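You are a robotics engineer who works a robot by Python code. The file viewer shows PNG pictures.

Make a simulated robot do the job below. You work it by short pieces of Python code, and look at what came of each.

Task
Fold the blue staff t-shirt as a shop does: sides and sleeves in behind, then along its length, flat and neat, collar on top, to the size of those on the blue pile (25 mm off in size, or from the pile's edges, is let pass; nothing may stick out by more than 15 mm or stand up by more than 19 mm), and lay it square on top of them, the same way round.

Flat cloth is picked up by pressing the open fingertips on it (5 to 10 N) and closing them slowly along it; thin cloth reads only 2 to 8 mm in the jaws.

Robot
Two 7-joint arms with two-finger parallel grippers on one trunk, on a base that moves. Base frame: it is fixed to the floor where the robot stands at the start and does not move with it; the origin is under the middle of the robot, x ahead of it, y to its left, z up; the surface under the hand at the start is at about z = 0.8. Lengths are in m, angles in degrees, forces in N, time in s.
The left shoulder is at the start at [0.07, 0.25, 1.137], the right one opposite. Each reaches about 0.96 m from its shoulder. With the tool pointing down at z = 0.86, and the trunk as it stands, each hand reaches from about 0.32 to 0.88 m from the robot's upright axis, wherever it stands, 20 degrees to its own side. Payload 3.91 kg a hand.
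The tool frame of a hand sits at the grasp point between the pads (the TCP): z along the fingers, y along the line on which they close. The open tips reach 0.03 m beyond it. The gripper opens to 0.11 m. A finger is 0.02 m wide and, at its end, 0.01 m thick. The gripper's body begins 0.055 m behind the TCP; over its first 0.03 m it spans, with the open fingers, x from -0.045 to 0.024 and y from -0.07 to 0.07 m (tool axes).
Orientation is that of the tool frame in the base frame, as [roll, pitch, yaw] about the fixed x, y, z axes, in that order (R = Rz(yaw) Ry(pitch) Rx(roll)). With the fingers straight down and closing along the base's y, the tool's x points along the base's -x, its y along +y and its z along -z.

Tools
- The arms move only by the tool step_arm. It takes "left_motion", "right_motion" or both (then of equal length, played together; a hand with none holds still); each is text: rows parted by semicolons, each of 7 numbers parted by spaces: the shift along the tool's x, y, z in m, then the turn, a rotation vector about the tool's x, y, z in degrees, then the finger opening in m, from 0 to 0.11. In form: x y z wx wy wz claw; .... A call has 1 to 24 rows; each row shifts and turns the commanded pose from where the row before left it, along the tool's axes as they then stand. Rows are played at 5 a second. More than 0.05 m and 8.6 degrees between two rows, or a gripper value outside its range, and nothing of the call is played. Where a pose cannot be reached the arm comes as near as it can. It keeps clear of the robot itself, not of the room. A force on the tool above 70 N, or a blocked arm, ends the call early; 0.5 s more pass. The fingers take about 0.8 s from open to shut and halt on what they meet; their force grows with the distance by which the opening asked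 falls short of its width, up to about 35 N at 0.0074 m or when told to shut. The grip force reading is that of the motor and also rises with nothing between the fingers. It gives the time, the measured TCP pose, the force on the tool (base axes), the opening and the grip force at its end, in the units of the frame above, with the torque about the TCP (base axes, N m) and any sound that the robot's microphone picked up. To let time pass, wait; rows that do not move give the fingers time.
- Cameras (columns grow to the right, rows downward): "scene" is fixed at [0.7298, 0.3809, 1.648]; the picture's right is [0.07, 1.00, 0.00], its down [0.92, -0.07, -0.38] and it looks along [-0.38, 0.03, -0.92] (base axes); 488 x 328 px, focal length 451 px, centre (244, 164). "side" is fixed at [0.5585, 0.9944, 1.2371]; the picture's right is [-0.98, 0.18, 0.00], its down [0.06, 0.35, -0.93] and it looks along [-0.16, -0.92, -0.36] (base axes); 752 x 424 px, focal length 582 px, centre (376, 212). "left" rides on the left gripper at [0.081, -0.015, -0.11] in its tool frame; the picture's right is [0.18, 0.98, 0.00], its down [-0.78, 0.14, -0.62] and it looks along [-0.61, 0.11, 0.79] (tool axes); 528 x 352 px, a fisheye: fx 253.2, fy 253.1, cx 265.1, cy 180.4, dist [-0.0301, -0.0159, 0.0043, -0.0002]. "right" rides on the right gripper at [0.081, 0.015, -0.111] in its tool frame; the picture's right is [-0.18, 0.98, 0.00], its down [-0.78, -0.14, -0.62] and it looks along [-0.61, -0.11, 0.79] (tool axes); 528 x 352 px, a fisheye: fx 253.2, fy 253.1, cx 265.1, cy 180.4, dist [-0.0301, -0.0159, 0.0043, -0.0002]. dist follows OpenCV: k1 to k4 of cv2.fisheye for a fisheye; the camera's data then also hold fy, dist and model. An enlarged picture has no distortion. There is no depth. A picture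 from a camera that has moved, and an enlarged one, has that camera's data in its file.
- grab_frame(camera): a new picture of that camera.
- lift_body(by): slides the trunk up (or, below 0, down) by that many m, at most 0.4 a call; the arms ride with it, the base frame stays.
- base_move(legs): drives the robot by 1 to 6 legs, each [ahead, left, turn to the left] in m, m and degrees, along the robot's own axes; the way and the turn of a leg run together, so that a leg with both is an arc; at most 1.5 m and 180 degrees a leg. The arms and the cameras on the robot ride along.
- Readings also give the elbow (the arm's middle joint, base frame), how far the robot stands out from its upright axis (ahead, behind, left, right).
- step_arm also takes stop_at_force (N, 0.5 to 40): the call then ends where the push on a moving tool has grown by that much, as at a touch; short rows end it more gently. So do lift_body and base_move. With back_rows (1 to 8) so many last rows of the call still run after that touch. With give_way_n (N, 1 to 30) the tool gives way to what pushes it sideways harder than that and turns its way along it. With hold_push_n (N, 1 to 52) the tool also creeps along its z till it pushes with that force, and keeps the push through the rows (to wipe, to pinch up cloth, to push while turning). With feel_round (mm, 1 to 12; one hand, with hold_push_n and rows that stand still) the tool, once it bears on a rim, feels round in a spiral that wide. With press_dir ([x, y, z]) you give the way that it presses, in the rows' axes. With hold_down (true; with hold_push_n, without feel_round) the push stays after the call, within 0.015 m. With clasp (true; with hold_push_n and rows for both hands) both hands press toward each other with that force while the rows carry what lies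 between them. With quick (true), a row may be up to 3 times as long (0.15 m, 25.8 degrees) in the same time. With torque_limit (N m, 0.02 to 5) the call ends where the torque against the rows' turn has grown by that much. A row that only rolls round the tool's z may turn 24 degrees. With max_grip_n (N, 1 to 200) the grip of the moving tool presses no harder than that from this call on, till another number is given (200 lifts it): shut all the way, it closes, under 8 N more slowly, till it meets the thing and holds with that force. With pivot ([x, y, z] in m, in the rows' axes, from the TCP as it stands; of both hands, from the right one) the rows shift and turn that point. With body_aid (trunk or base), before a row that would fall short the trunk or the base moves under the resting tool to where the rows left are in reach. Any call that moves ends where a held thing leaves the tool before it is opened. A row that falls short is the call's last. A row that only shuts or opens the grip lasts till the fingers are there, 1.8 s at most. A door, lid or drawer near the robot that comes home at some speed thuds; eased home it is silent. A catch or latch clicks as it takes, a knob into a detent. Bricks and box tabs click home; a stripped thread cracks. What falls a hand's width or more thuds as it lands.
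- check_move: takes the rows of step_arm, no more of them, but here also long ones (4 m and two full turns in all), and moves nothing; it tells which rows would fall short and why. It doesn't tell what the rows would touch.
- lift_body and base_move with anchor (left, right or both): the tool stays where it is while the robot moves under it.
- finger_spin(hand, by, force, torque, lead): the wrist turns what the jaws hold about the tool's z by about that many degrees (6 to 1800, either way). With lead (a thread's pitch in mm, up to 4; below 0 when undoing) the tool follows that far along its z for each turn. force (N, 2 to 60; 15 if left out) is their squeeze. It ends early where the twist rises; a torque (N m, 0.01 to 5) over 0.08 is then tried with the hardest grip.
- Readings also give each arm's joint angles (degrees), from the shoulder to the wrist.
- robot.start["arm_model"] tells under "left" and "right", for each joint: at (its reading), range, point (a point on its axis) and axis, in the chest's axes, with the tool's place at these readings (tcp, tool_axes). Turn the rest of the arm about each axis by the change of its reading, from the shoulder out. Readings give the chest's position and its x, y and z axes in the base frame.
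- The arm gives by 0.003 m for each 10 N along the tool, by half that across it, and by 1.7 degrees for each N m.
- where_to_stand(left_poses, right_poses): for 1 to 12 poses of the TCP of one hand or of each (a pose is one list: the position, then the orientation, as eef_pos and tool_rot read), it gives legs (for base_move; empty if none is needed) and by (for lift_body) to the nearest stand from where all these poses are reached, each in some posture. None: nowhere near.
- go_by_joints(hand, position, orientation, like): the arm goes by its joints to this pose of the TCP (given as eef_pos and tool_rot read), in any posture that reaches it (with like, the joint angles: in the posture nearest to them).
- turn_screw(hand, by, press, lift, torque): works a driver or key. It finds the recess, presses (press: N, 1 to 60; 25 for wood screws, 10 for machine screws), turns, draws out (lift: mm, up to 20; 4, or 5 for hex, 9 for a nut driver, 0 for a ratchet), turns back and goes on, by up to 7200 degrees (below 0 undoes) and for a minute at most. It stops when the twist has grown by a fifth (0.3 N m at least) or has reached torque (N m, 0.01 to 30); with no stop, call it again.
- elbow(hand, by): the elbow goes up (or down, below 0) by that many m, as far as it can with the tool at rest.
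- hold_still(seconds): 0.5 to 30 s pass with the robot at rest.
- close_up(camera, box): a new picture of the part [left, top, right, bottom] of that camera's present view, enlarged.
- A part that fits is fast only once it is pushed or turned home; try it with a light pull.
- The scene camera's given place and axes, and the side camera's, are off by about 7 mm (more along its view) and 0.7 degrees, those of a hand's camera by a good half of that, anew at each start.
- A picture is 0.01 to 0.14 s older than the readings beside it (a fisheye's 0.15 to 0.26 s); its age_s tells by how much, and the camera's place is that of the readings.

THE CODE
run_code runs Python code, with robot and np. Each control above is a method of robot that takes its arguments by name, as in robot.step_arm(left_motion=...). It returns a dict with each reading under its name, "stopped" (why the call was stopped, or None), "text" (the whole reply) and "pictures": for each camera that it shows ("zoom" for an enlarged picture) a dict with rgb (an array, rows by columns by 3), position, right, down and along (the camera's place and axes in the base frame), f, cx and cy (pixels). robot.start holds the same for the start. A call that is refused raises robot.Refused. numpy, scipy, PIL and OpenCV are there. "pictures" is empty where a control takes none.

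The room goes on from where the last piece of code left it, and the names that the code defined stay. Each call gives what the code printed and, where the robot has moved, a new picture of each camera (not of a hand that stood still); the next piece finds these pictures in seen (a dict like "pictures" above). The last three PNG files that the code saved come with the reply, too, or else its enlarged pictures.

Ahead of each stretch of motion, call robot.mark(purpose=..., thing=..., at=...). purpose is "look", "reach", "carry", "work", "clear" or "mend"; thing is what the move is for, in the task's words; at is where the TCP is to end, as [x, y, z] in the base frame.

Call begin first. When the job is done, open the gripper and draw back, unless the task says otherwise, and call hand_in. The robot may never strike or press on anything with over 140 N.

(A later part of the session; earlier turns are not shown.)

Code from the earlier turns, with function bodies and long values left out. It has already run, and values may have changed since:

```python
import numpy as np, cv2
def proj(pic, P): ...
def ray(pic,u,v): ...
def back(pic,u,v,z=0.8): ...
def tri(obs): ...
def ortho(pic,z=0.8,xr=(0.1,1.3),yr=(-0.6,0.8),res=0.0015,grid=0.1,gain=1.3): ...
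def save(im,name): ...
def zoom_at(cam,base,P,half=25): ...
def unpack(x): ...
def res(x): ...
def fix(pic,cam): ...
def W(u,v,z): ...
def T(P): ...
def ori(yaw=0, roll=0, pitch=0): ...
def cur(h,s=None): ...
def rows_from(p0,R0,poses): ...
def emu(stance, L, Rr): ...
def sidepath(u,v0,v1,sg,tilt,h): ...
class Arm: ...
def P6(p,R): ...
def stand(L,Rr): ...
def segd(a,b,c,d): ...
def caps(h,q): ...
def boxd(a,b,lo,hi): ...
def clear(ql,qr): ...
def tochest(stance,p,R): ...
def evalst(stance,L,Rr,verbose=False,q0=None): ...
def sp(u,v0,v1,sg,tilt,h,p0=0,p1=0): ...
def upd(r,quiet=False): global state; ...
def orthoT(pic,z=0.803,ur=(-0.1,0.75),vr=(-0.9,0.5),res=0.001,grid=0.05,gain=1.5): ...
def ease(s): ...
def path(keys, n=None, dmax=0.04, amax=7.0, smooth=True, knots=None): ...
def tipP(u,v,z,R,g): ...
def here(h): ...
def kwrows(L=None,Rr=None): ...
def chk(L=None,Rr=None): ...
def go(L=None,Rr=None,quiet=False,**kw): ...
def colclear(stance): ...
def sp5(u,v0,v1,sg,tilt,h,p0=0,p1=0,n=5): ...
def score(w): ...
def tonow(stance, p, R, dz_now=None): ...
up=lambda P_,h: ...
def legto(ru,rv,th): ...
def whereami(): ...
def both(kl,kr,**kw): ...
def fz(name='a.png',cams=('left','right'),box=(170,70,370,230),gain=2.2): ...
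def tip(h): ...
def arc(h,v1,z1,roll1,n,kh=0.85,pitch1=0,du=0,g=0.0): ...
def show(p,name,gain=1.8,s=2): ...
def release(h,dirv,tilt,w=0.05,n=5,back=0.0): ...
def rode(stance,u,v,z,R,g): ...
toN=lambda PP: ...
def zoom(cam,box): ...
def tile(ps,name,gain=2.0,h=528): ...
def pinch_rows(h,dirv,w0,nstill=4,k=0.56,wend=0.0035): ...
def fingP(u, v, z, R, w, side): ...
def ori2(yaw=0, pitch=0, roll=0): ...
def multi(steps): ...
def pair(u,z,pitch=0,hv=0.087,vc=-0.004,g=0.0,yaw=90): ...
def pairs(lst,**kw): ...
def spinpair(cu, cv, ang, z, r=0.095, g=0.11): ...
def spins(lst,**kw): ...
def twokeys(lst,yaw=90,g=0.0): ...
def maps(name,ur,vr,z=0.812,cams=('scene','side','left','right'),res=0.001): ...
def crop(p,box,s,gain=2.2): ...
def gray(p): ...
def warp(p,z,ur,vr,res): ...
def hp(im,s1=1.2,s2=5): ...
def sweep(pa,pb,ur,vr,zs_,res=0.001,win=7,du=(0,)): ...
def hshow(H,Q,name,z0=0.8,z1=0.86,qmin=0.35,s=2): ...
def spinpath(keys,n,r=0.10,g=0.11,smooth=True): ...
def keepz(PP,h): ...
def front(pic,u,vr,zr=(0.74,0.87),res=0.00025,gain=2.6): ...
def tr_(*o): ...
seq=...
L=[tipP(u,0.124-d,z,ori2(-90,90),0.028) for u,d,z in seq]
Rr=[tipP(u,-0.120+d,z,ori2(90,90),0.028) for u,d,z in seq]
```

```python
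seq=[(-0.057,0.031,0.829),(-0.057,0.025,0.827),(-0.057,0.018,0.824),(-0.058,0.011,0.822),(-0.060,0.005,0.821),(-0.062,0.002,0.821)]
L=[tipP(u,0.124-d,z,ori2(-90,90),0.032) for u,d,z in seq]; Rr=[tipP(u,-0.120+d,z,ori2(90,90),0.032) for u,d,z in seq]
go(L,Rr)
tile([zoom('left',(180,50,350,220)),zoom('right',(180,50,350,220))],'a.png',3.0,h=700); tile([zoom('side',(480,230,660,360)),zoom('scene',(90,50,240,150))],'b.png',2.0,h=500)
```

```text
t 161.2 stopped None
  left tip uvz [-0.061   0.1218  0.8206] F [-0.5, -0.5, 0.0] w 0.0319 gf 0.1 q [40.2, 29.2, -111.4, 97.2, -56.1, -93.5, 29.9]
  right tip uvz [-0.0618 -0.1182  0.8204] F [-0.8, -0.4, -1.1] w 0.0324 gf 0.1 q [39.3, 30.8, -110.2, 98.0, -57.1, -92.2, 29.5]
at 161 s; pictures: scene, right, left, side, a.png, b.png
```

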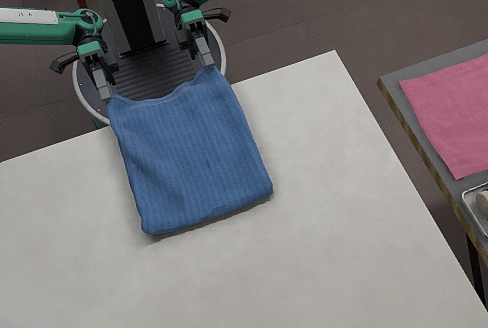

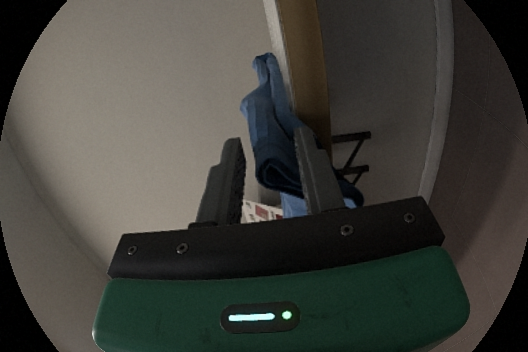

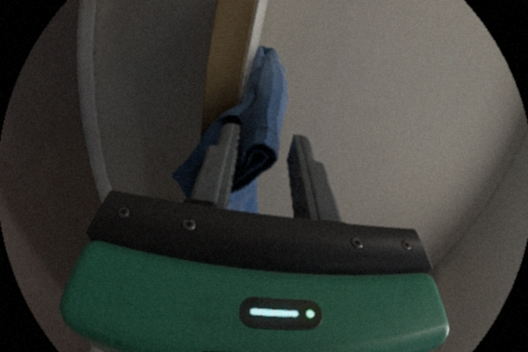

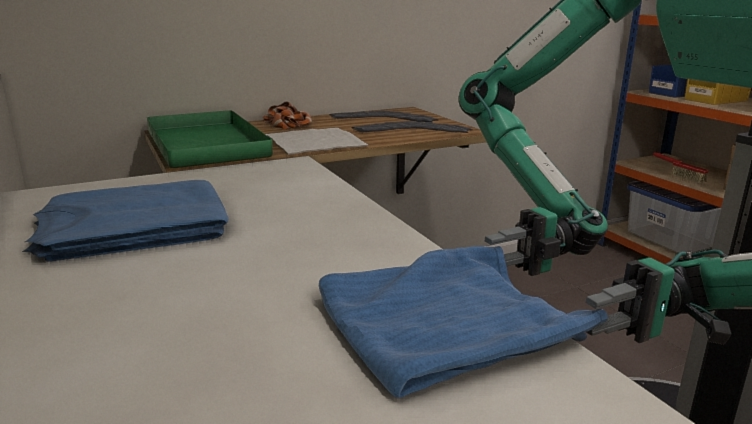

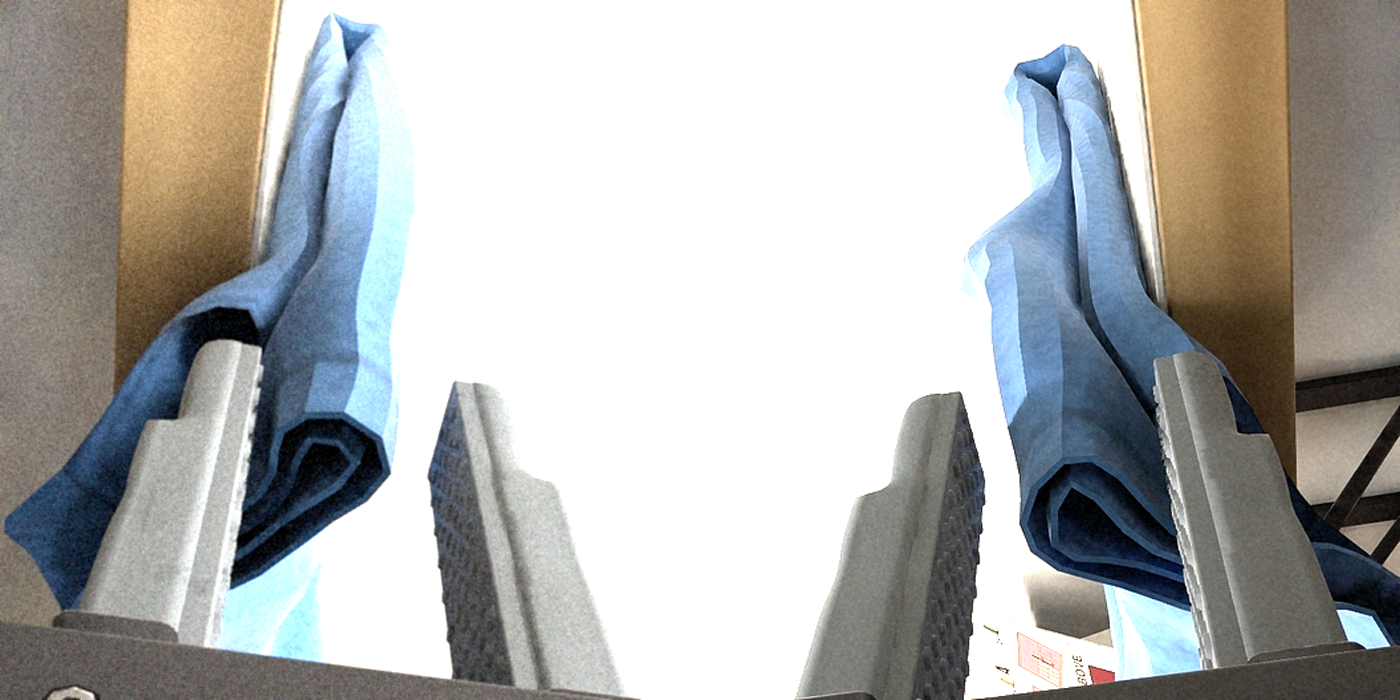

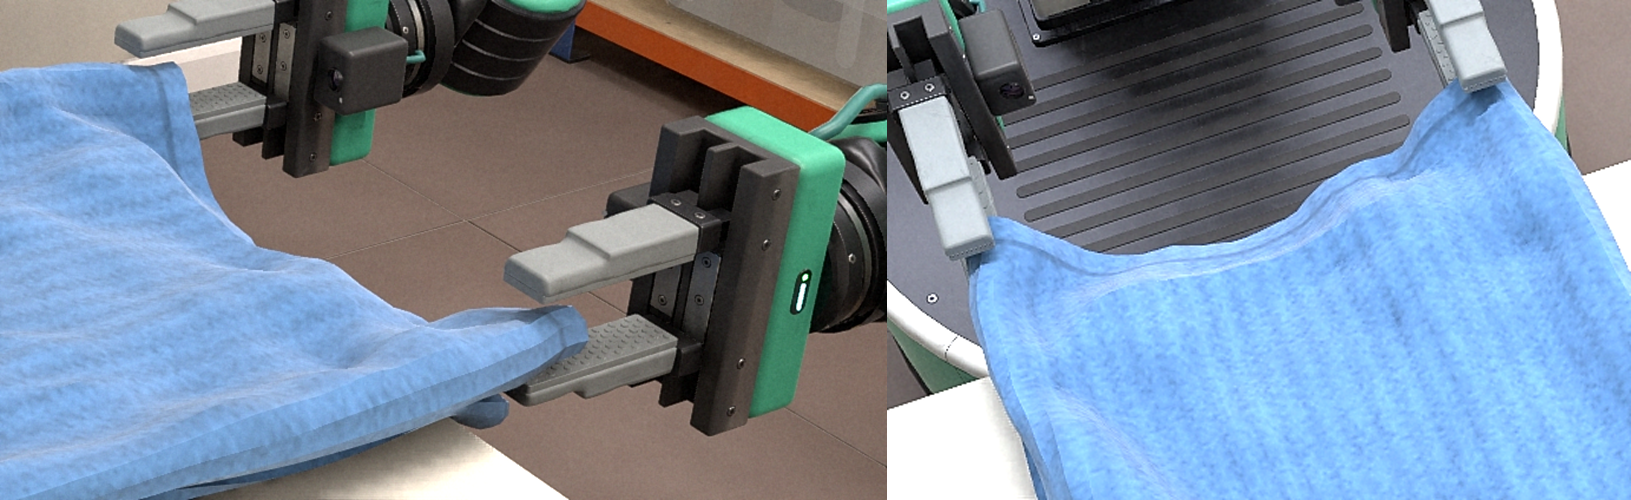

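```python
zl=zoom('left',(150,70,370,230)); zr=zoom('right',(180,70,400,230)); zc=fix(zoom('scene',(90,50,240,150)),'scene'); zs=fix(zoom('side',(480,230,660,360)),'side')
save(np.hstack([front(zl,-0.082,(0.03,0.17),res=0.0002,gain=3),front(zr,-0.082,(-0.16,-0.02),res=0.0002,gain=3)]),'a.png')
save(np.vstack([orthoT(zc,z=z,ur=(-0.12,-0.02),vr=(-0.17,0.18),res=0.0003,grid=0.02) for z in(0.82,0.78)]),'b.png')
```

```text
at 162 s; pictures: a.png, b.png
```

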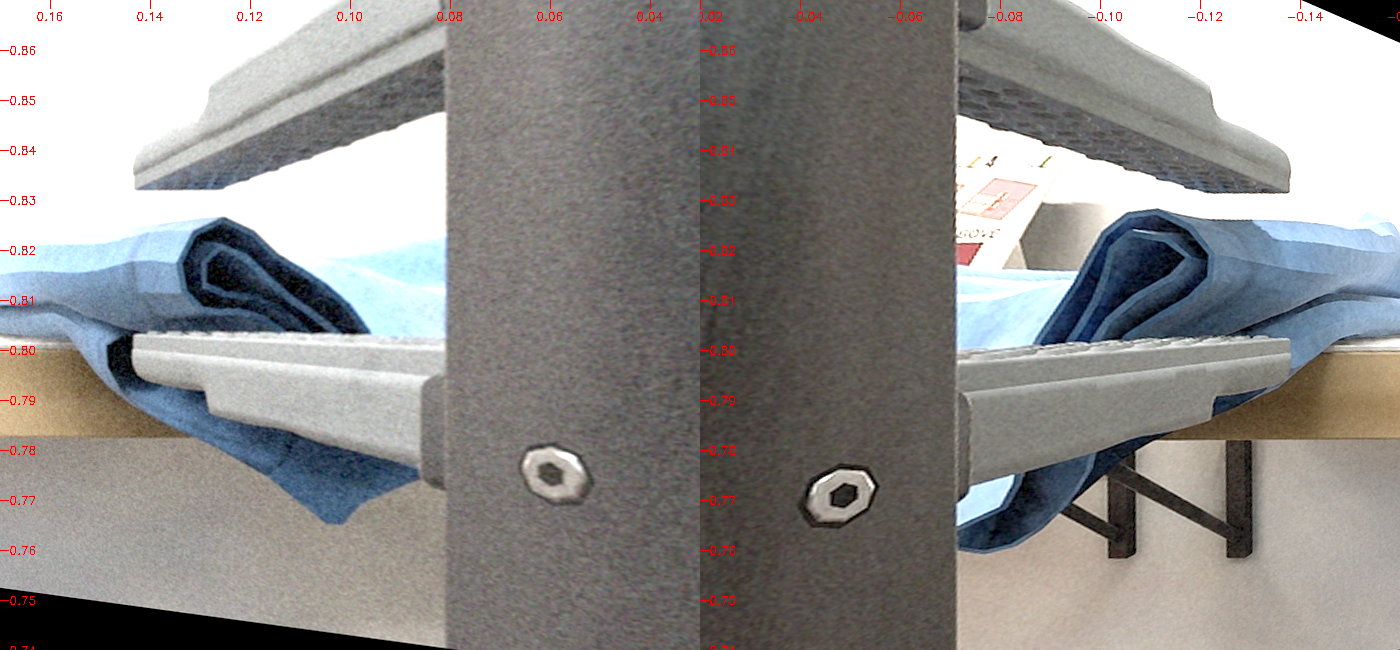

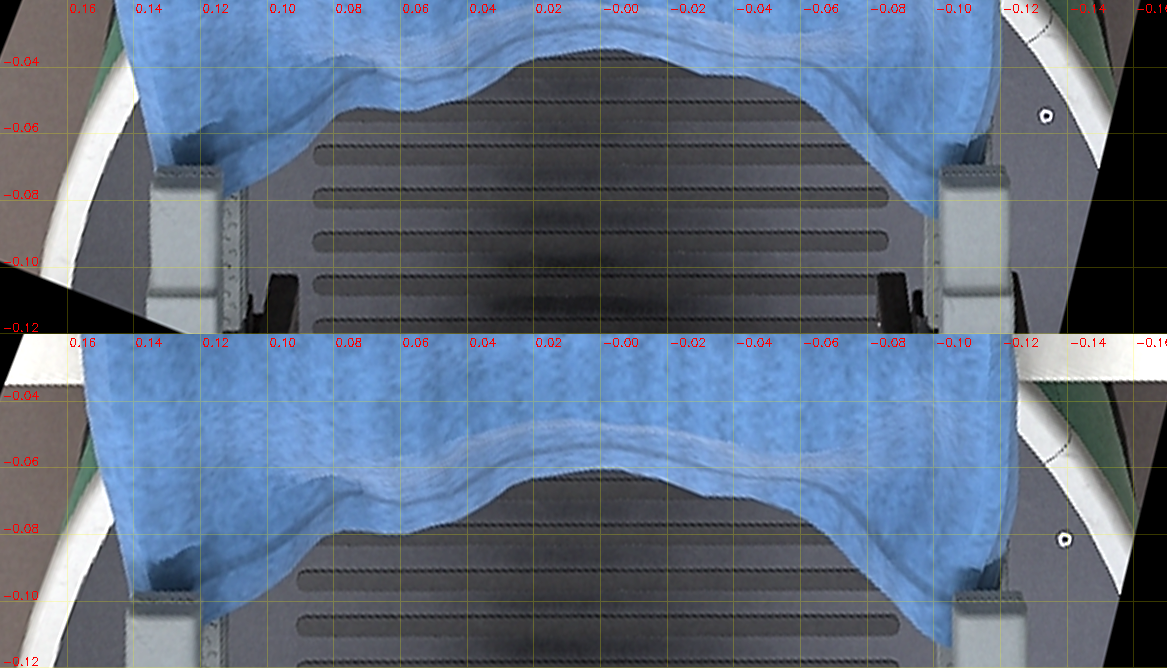

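```python
def lerp(a,b,s): return np.array(a)*(1-s)+np.array(b)*s
L=[];Rr=[]
for s in np.arange(1,8)/7:
    u,v,z,ro,w=lerp((-0.061,0.1218,0.8206,0,0.032),(-0.0645,0.112,0.808,35,0.028),s); L.append(tipP(u,v,z,ori2(-90,90,ro),w))
    u,v,z,ro,w=lerp((-0.0618,-0.1182,0.8204,0,0.032),(-0.066,-0.101,0.807,-45,0.028),s); Rr.append(tipP(u,v,z,ori2(90,90,ro),w))
for w in(0.019,0.010,0,0,0,0):
    L.append((L[-1][0],L[-1][1],w)); Rr.append((Rr[-1][0],Rr[-1][1],w))
for s in np.arange(1,9)/8:
    u,v,z,ro=lerp((-0.0645,0.112,0.808,35),(-0.04,0.116,0.865,0),s); L.append(tipP(u,v,z,ori2(-90,90,ro),0))
    u,v,z,ro=lerp((-0.066,-0.101,0.807,-45),(-0.04,-0.107,0.865,0),s); Rr.append(tipP(u,v,z,ori2(90,90,ro),0))
c_=chk(L,Rr)
if 'every row' in c_['text']:
    go(L,Rr)
    tile([zoom('left',(110,20,350,230)),zoom('right',(180,20,420,230))],'a.png',2.8,h=700); tile([zoom('side',(300,200,650,424))],'b.png',2.2,h=600)
```

```text
every row is in reach
t 172.3 stopped None
  left tip uvz [-0.0402  0.1158  0.8645] F [-0.6, -0.5, 0.1] w 0.0043 gf 35.3 q [43.5, 30.8, -109.0, 103.1, -53.3, -92.2, 24.7]
  right tip uvz [-0.0401 -0.1068  0.8655] F [-0.9, -0.2, -1.2] w 0.0043 gf 24.6 q [42.6, 31.7, -107.7, 103.4, -54.4, -91.2, 24.7]
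at 173 s; pictures: scene, right, left, side, a.png, b.png
```

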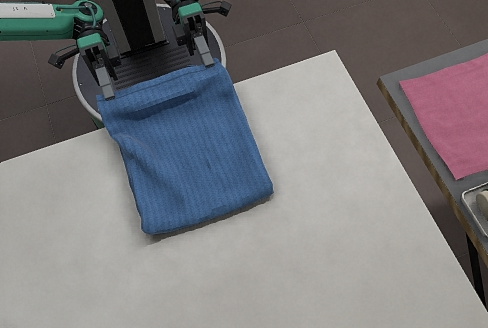

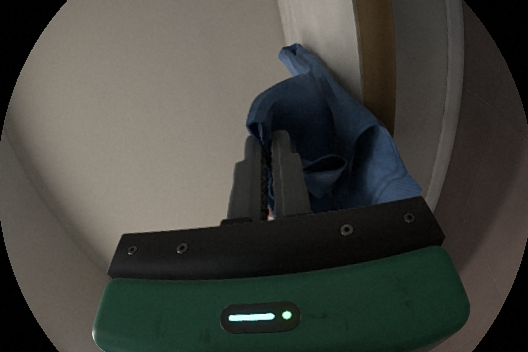

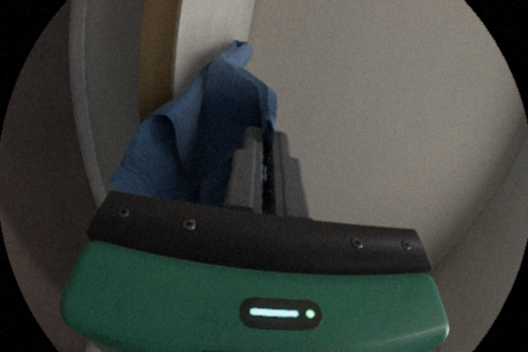

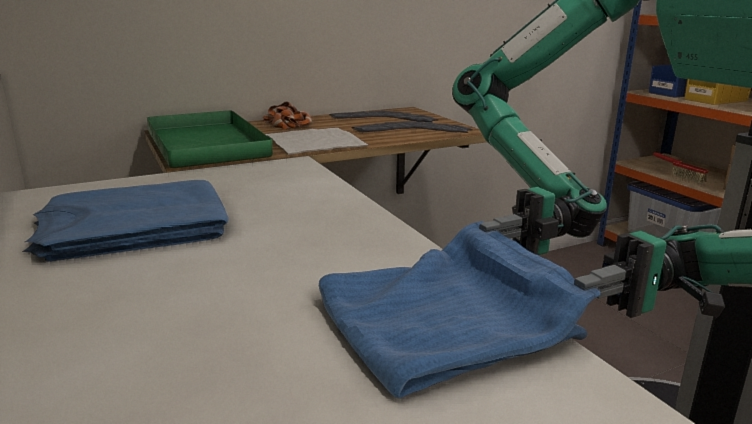

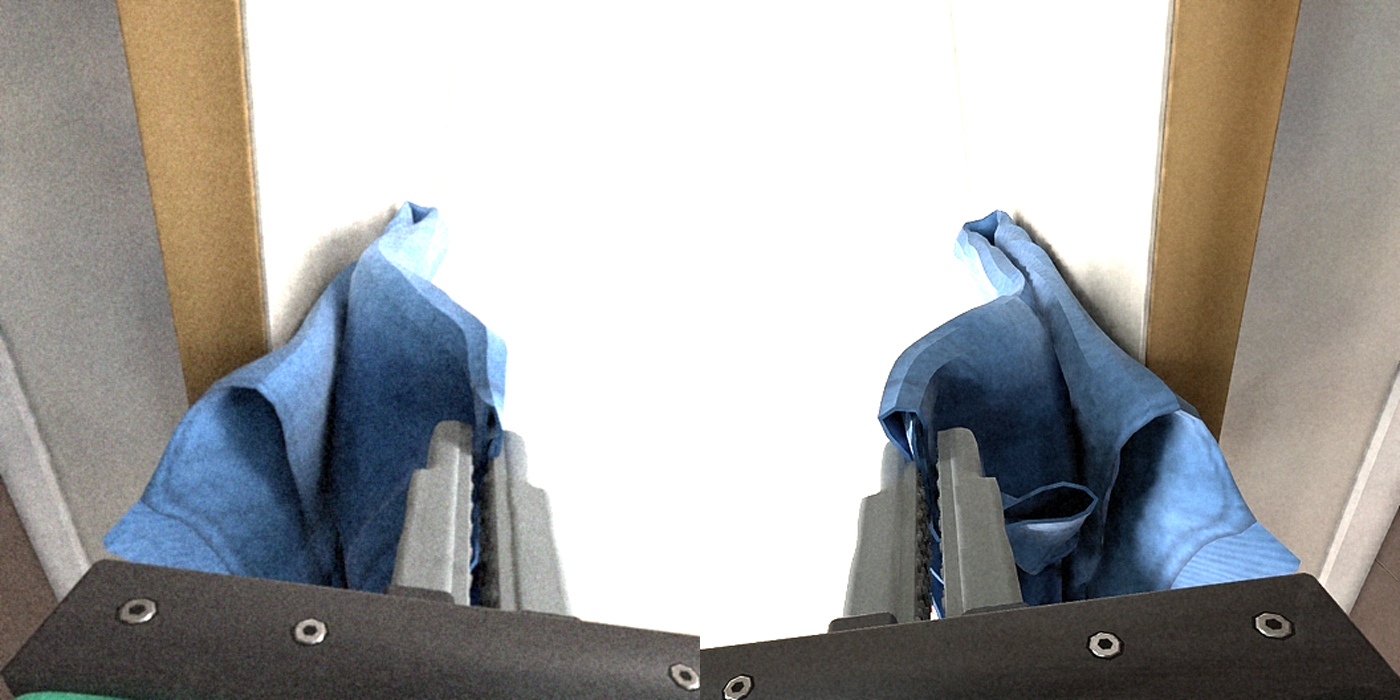

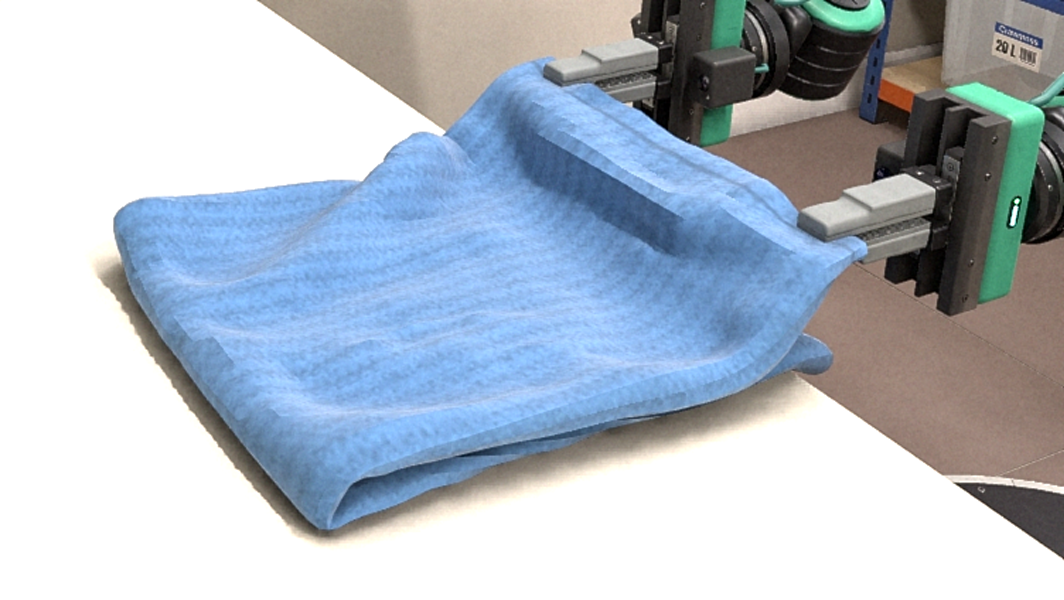

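```python
ks=[(0.0,0.925,72),(0.06,1.015,55),(0.14,1.10,42),(0.22,1.125,36),(0.285,1.115,33),(0.32,1.095,32)]
kl=[here('left')]+[tipP(u,0.119,z,ori2(-90,p),0) for u,z,p in ks]; kr=[here('right')]+[tipP(u,-0.107,z,ori2(90,p),0) for u,z,p in ks]
L,Rr=path(kl,n=24),path(kr,n=24)
c_=chk(L,Rr)
if 'every row' in c_['text']:
    robot.mark(purpose='mend',thing='folded blue t-shirt, hem (re-lay it flush with the shoulders)',at=list(L[-1][0]))
    go(L,Rr)
    tile([zoom('side',(230,40,650,424))],'a.png',2.2,h=800)
    S14=maps('c.png',(-0.12,0.36),(-0.18,0.18),z=0.808)
```

```text
every row is in reach
t 178.6 stopped None
  left tip uvz [0.3201 0.1182 1.0952] F [-0.5, -0.3, -0.2] w 0.0043 gf 35.0 q [83.6, 13.3, -77.0, 52.6, 57.0, -69.9, -49.1]
  right tip uvz [ 0.3184 -0.1072  1.0963] F [-0.3, 0.1, -0.9] w 0.0043 gf 24.7 q [82.8, 13.7, -75.3, 53.5, 55.8, -70.7, -49.4]
at 179 s; pictures: scene, right, left, side, a.png, c.png
```

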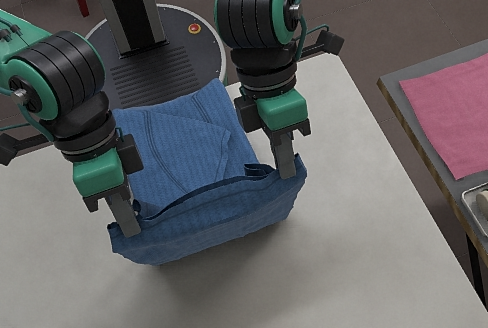

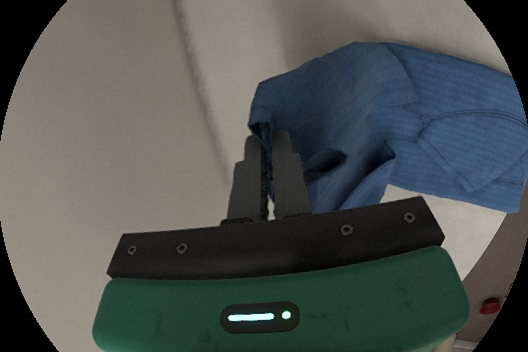

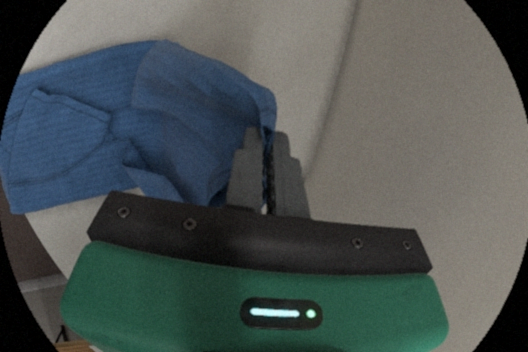

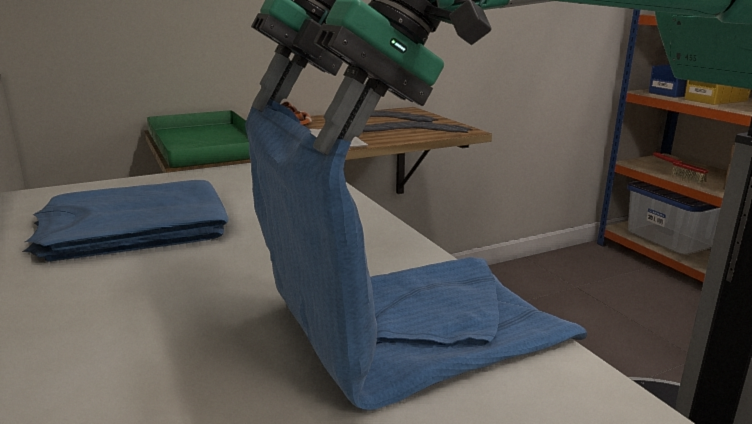

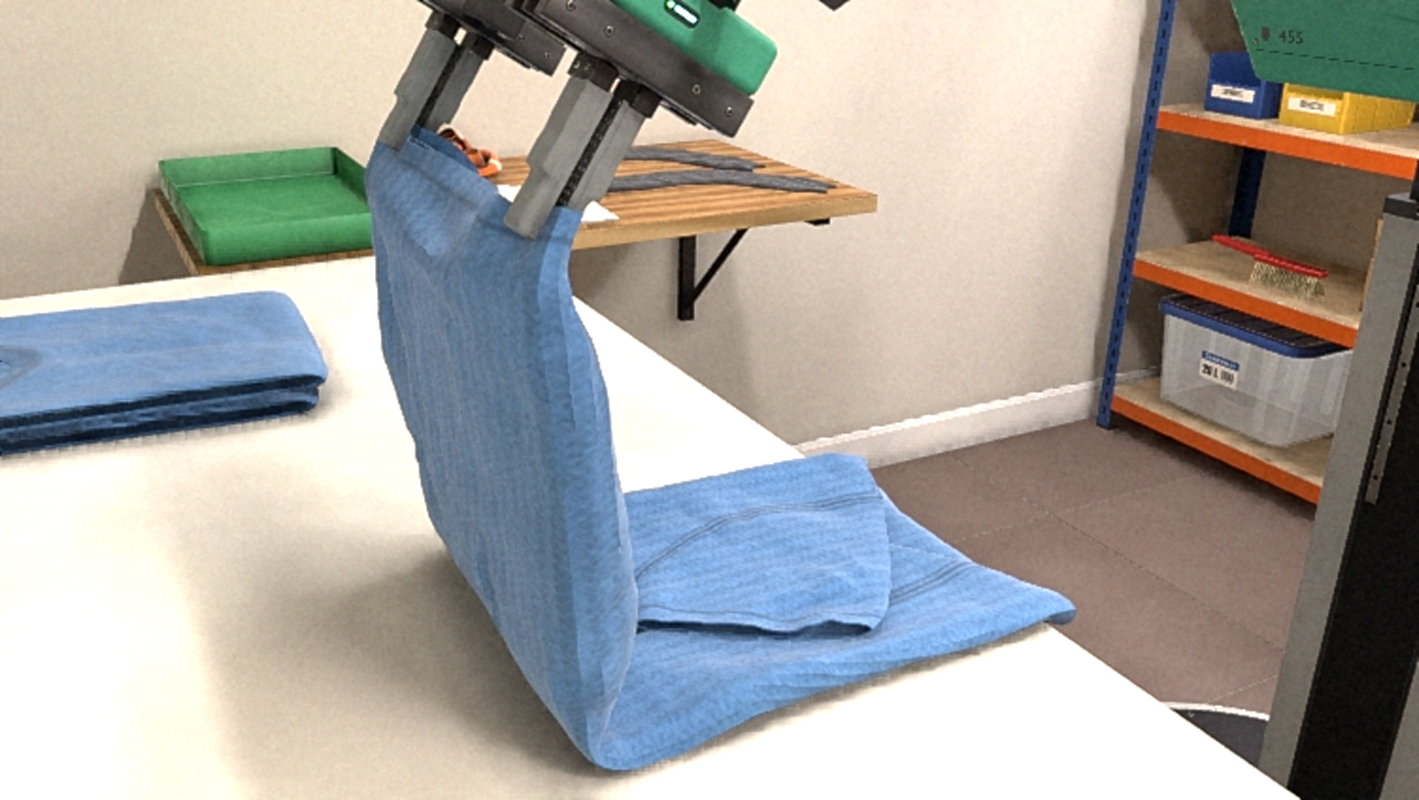

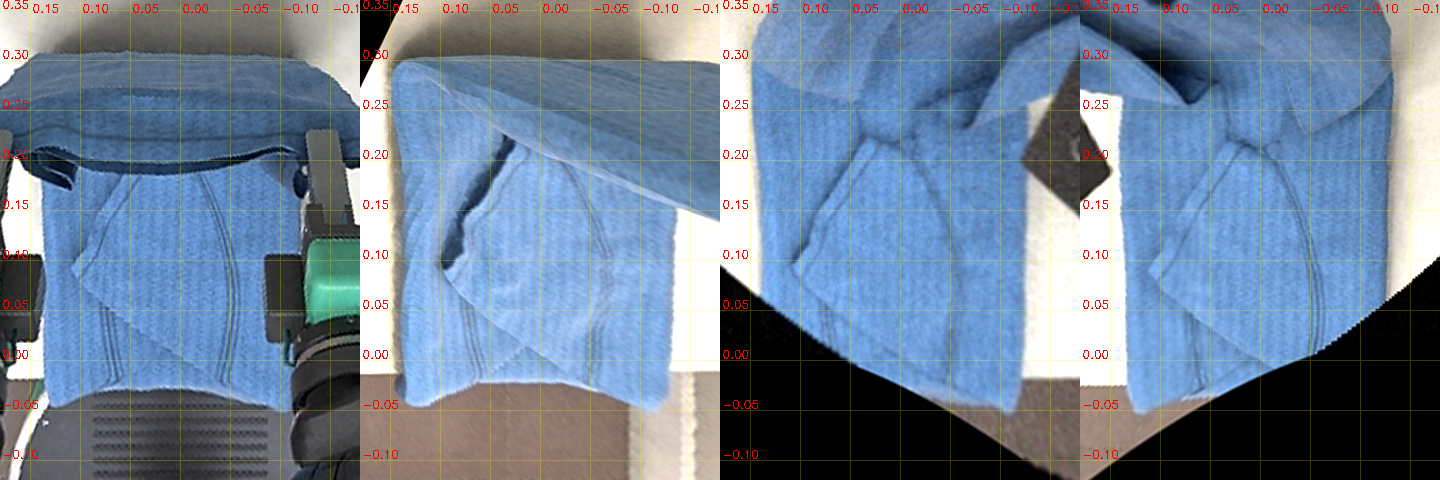

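```python
tile([zoom('left',(40,20,300,230)),zoom('right',(230,20,480,230))],'a.png',2.8,h=720)
tile([zoom('scene',(95,60,325,280))],'b.png',2.0,h=800)
zc=fix(zoom('scene',(95,60,325,280)),'scene')
save(orthoT(zc,z=0.806,ur=(-0.08,0.2),vr=(-0.16,0.18),res=0.0004,grid=0.02),'c.png')
```

```text
at 180 s; pictures: a.png, b.png, c.png
```

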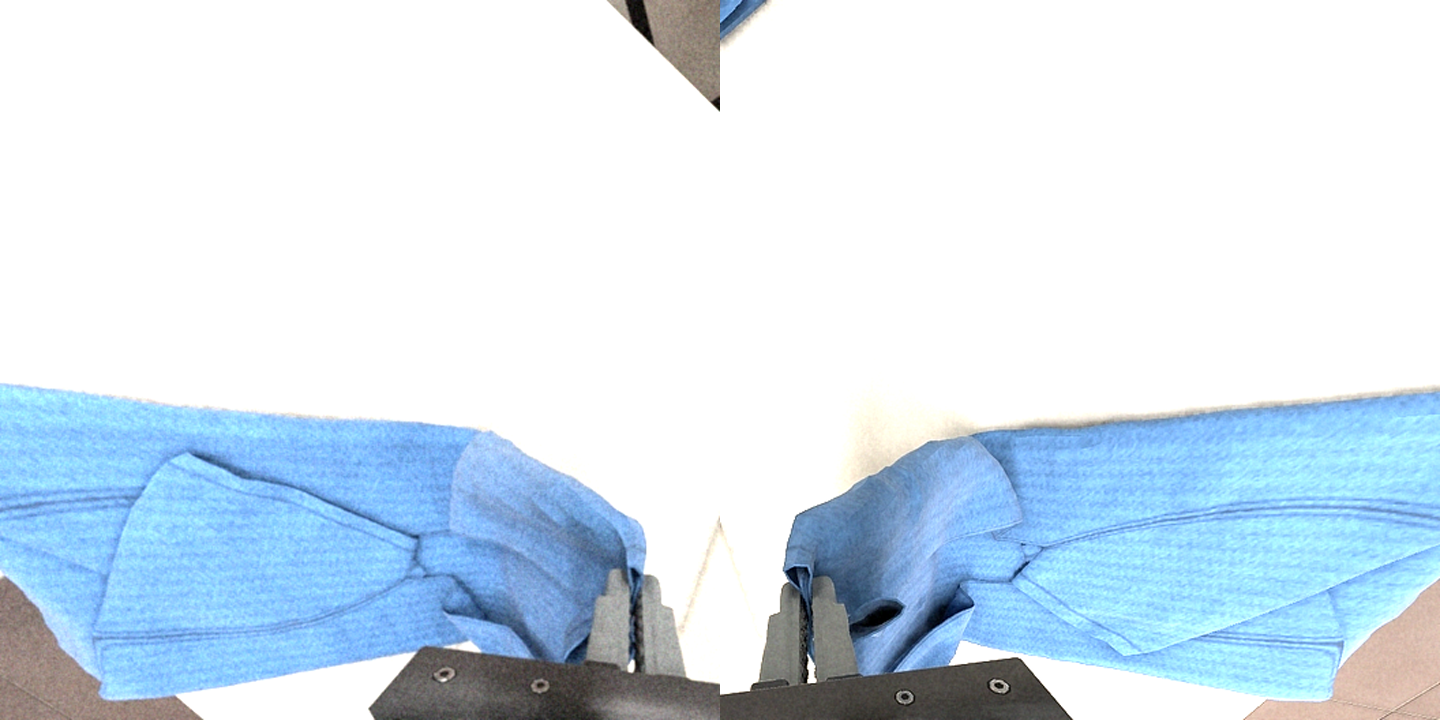

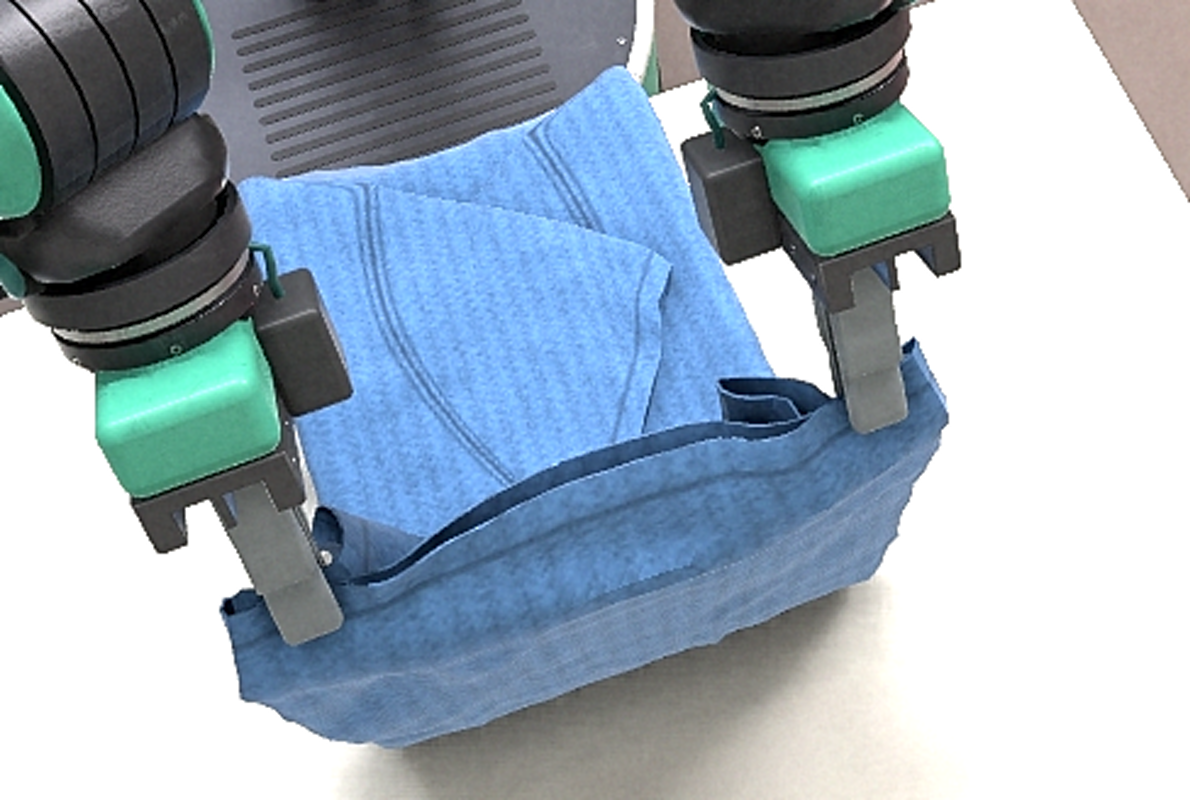

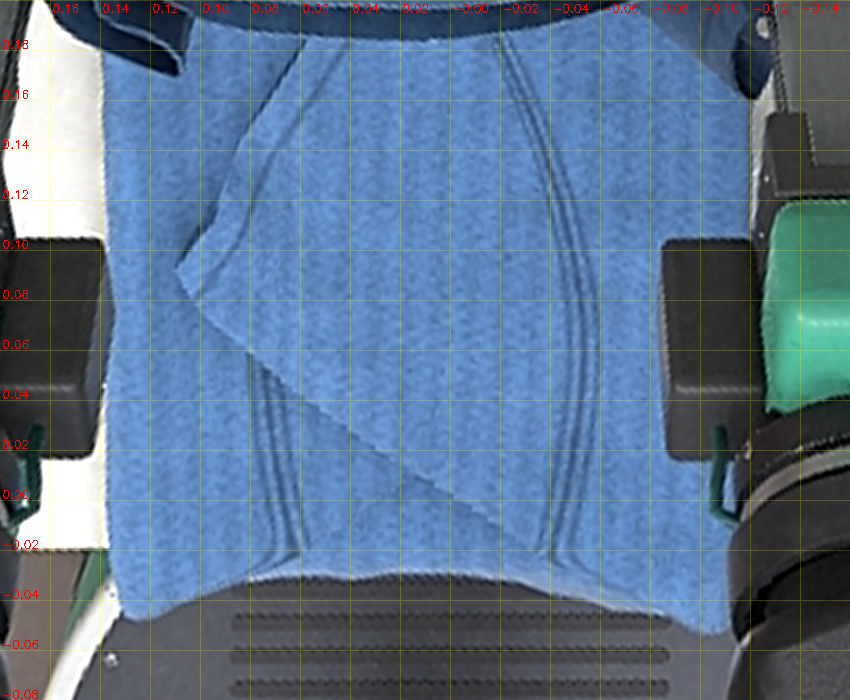

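```python
ks=[(0.245,1.095,28),(0.165,1.05,30),(0.09,0.985,40),(0.03,0.922,56)]
kl=[here('left')]+[tipP(u,0.120,z,ori2(-90,p),0) for u,z,p in ks]; kr=[here('right')]+[tipP(u,-0.106,z,ori2(90,p),0) for u,z,p in ks]
L,Rr=path(kl,n=18),path(kr,n=18)
c_=chk(L,Rr)
if 'every row' in c_['text']:
    go(L,Rr)
    tile([zoom('side',(290,150,650,424))],'a.png',2.2,h=700)
    tile([zoom('left',(110,30,330,230)),zoom('right',(200,30,420,230))],'b.png',2.8,h=720)
```

```text
every row is in reach
t 183.5 stopped None
  left tip uvz [0.0291 0.1204 0.923 ] F [-0.6, 0.2, 0.0] w 0.0043 gf 34.6 q [56.7, 36.8, -93.4, 115.7, -1.6, -78.5, 3.0]
  right tip uvz [ 0.0296 -0.1053  0.9237] F [-0.4, 0.3, -1.1] w 0.0043 gf 24.9 q [56.2, 36.2, -92.7, 115.4, -1.7, -79.4, 2.4]
at 184 s; pictures: scene, right, left, side, a.png, b.png
```

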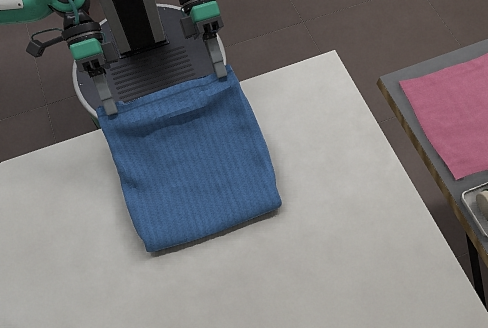

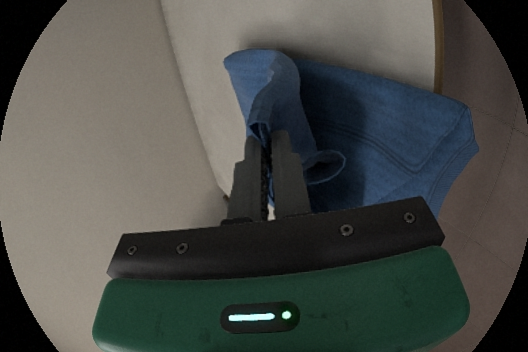

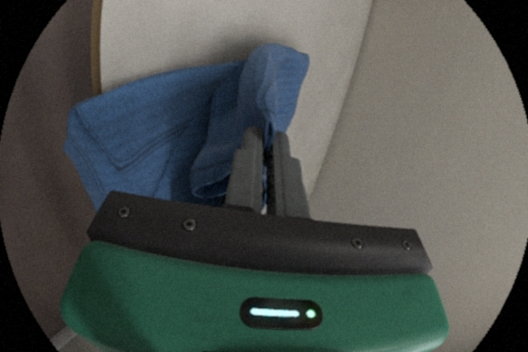

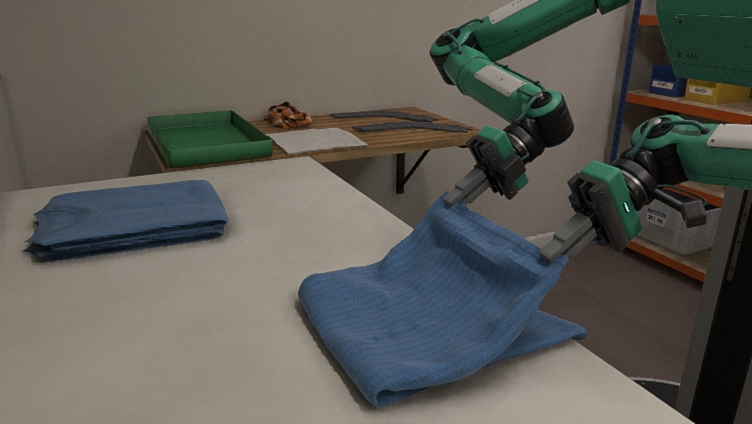

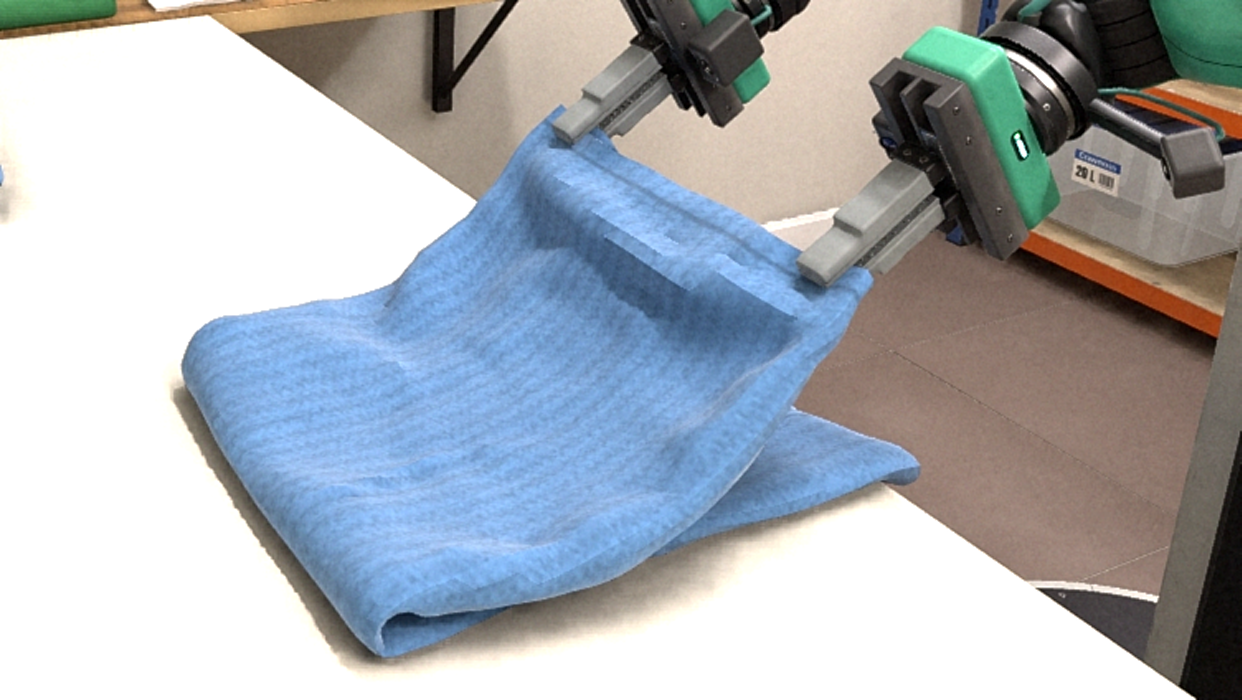

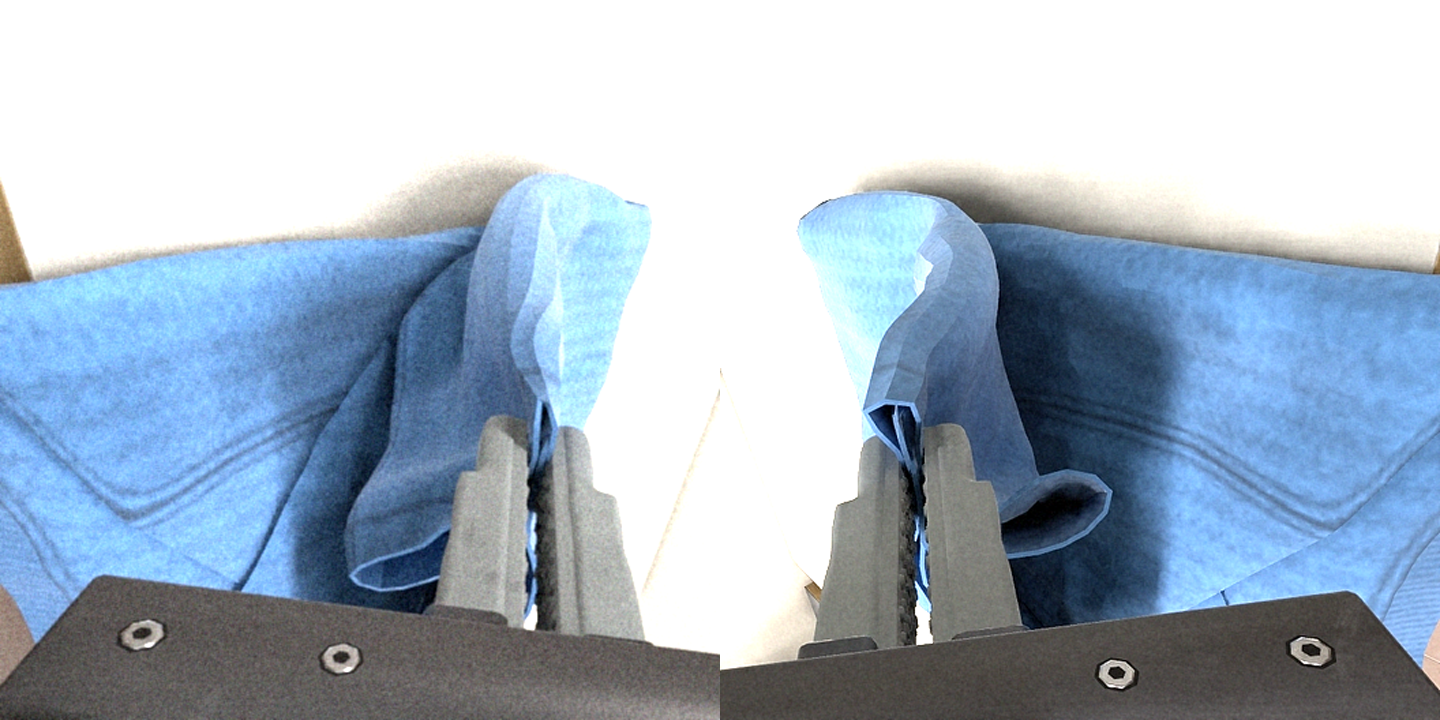

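```python
zc=fix(zoom('scene',(85,55,305,265)),'scene'); SL=robot.grab_frame(camera='left')['pictures']['left']; SR=robot.grab_frame(camera='right')['pictures']['right']
save(np.vstack([np.hstack([orthoT(p,z=z,ur=(-0.08,0.34),vr=(-0.2,0.2),res=0.001,gain=g) for p,g in((zc,1.6),(SL,2.2),(SR,2.2))]) for z in(0.81,0.835)]),'a.png')
print(np.round(T(SL['position']),3),np.round(T(SR['position']),3),np.round(T(zc['position']),3))
```

```text
[-0.095  0.202  0.99 ] [-0.094 -0.185  0.991] [ 0.506 -0.017  1.654]
at 184 s; pictures: a.png
```

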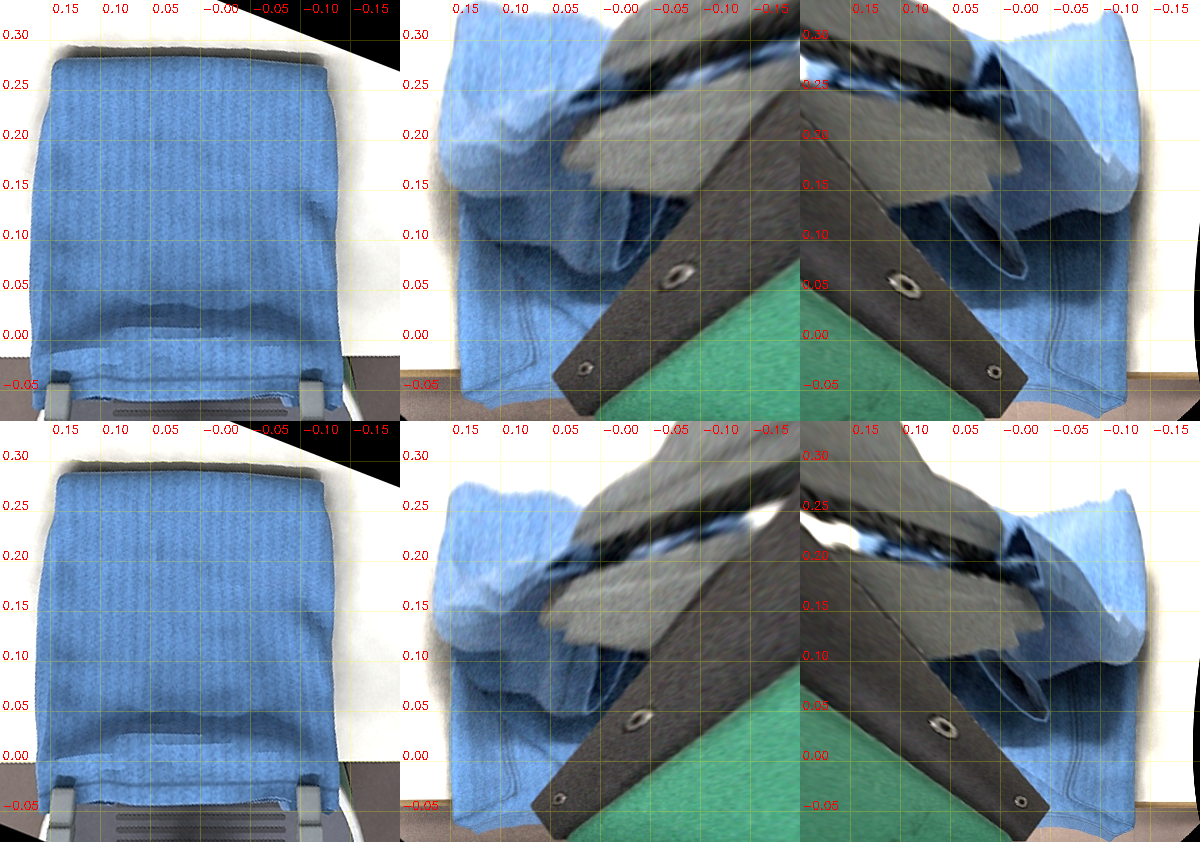

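```python
ks=[(-0.005,0.926,66),(-0.024,0.885,76),(-0.037,0.838,84)]
kl=[here('left')]+[tipP(u,0.119,z,ori2(-90,p),0) for u,z,p in ks]; kr=[here('right')]+[tipP(u,-0.107,z,ori2(90,p),0) for u,z,p in ks]
L,Rr=path(kl,n=13),path(kr,n=13)
c_=chk(L,Rr)
if 'every row' in c_['text']:
    go(L,Rr)
    tile([zoom('side',(290,220,650,424))],'a.png',2.2,h=650)
    tile([zoom('left',(150,20,350,220)),zoom('right',(180,20,380,220))],'b.png',2.8,h=720)
    zc=fix(zoom('scene',(85,55,305,265)),'scene'); save(orthoT(zc,z=0.822,ur=(-0.08,0.32),vr=(-0.18,0.2),res=0.0005,gain=1.6,grid=0.025),'c.png')
```

```text
every row is in reach
t 187.2 stopped None
  left tip uvz [-0.0377  0.1193  0.839 ] F [-0.4, -0.1, 0.4] w 0.0043 gf 35.1 q [41.6, 31.6, -106.3, 102.4, -49.1, -87.5, 24.4]
  right tip uvz [-0.0376 -0.1062  0.8378] F [-0.7, -0.2, -1.0] w 0.0043 gf 24.6 q [40.7, 31.6, -105.2, 102.2, -49.7, -87.0, 23.8]
at 187 s; pictures: scene, right, left, side, a.png, b.png, c.png
```

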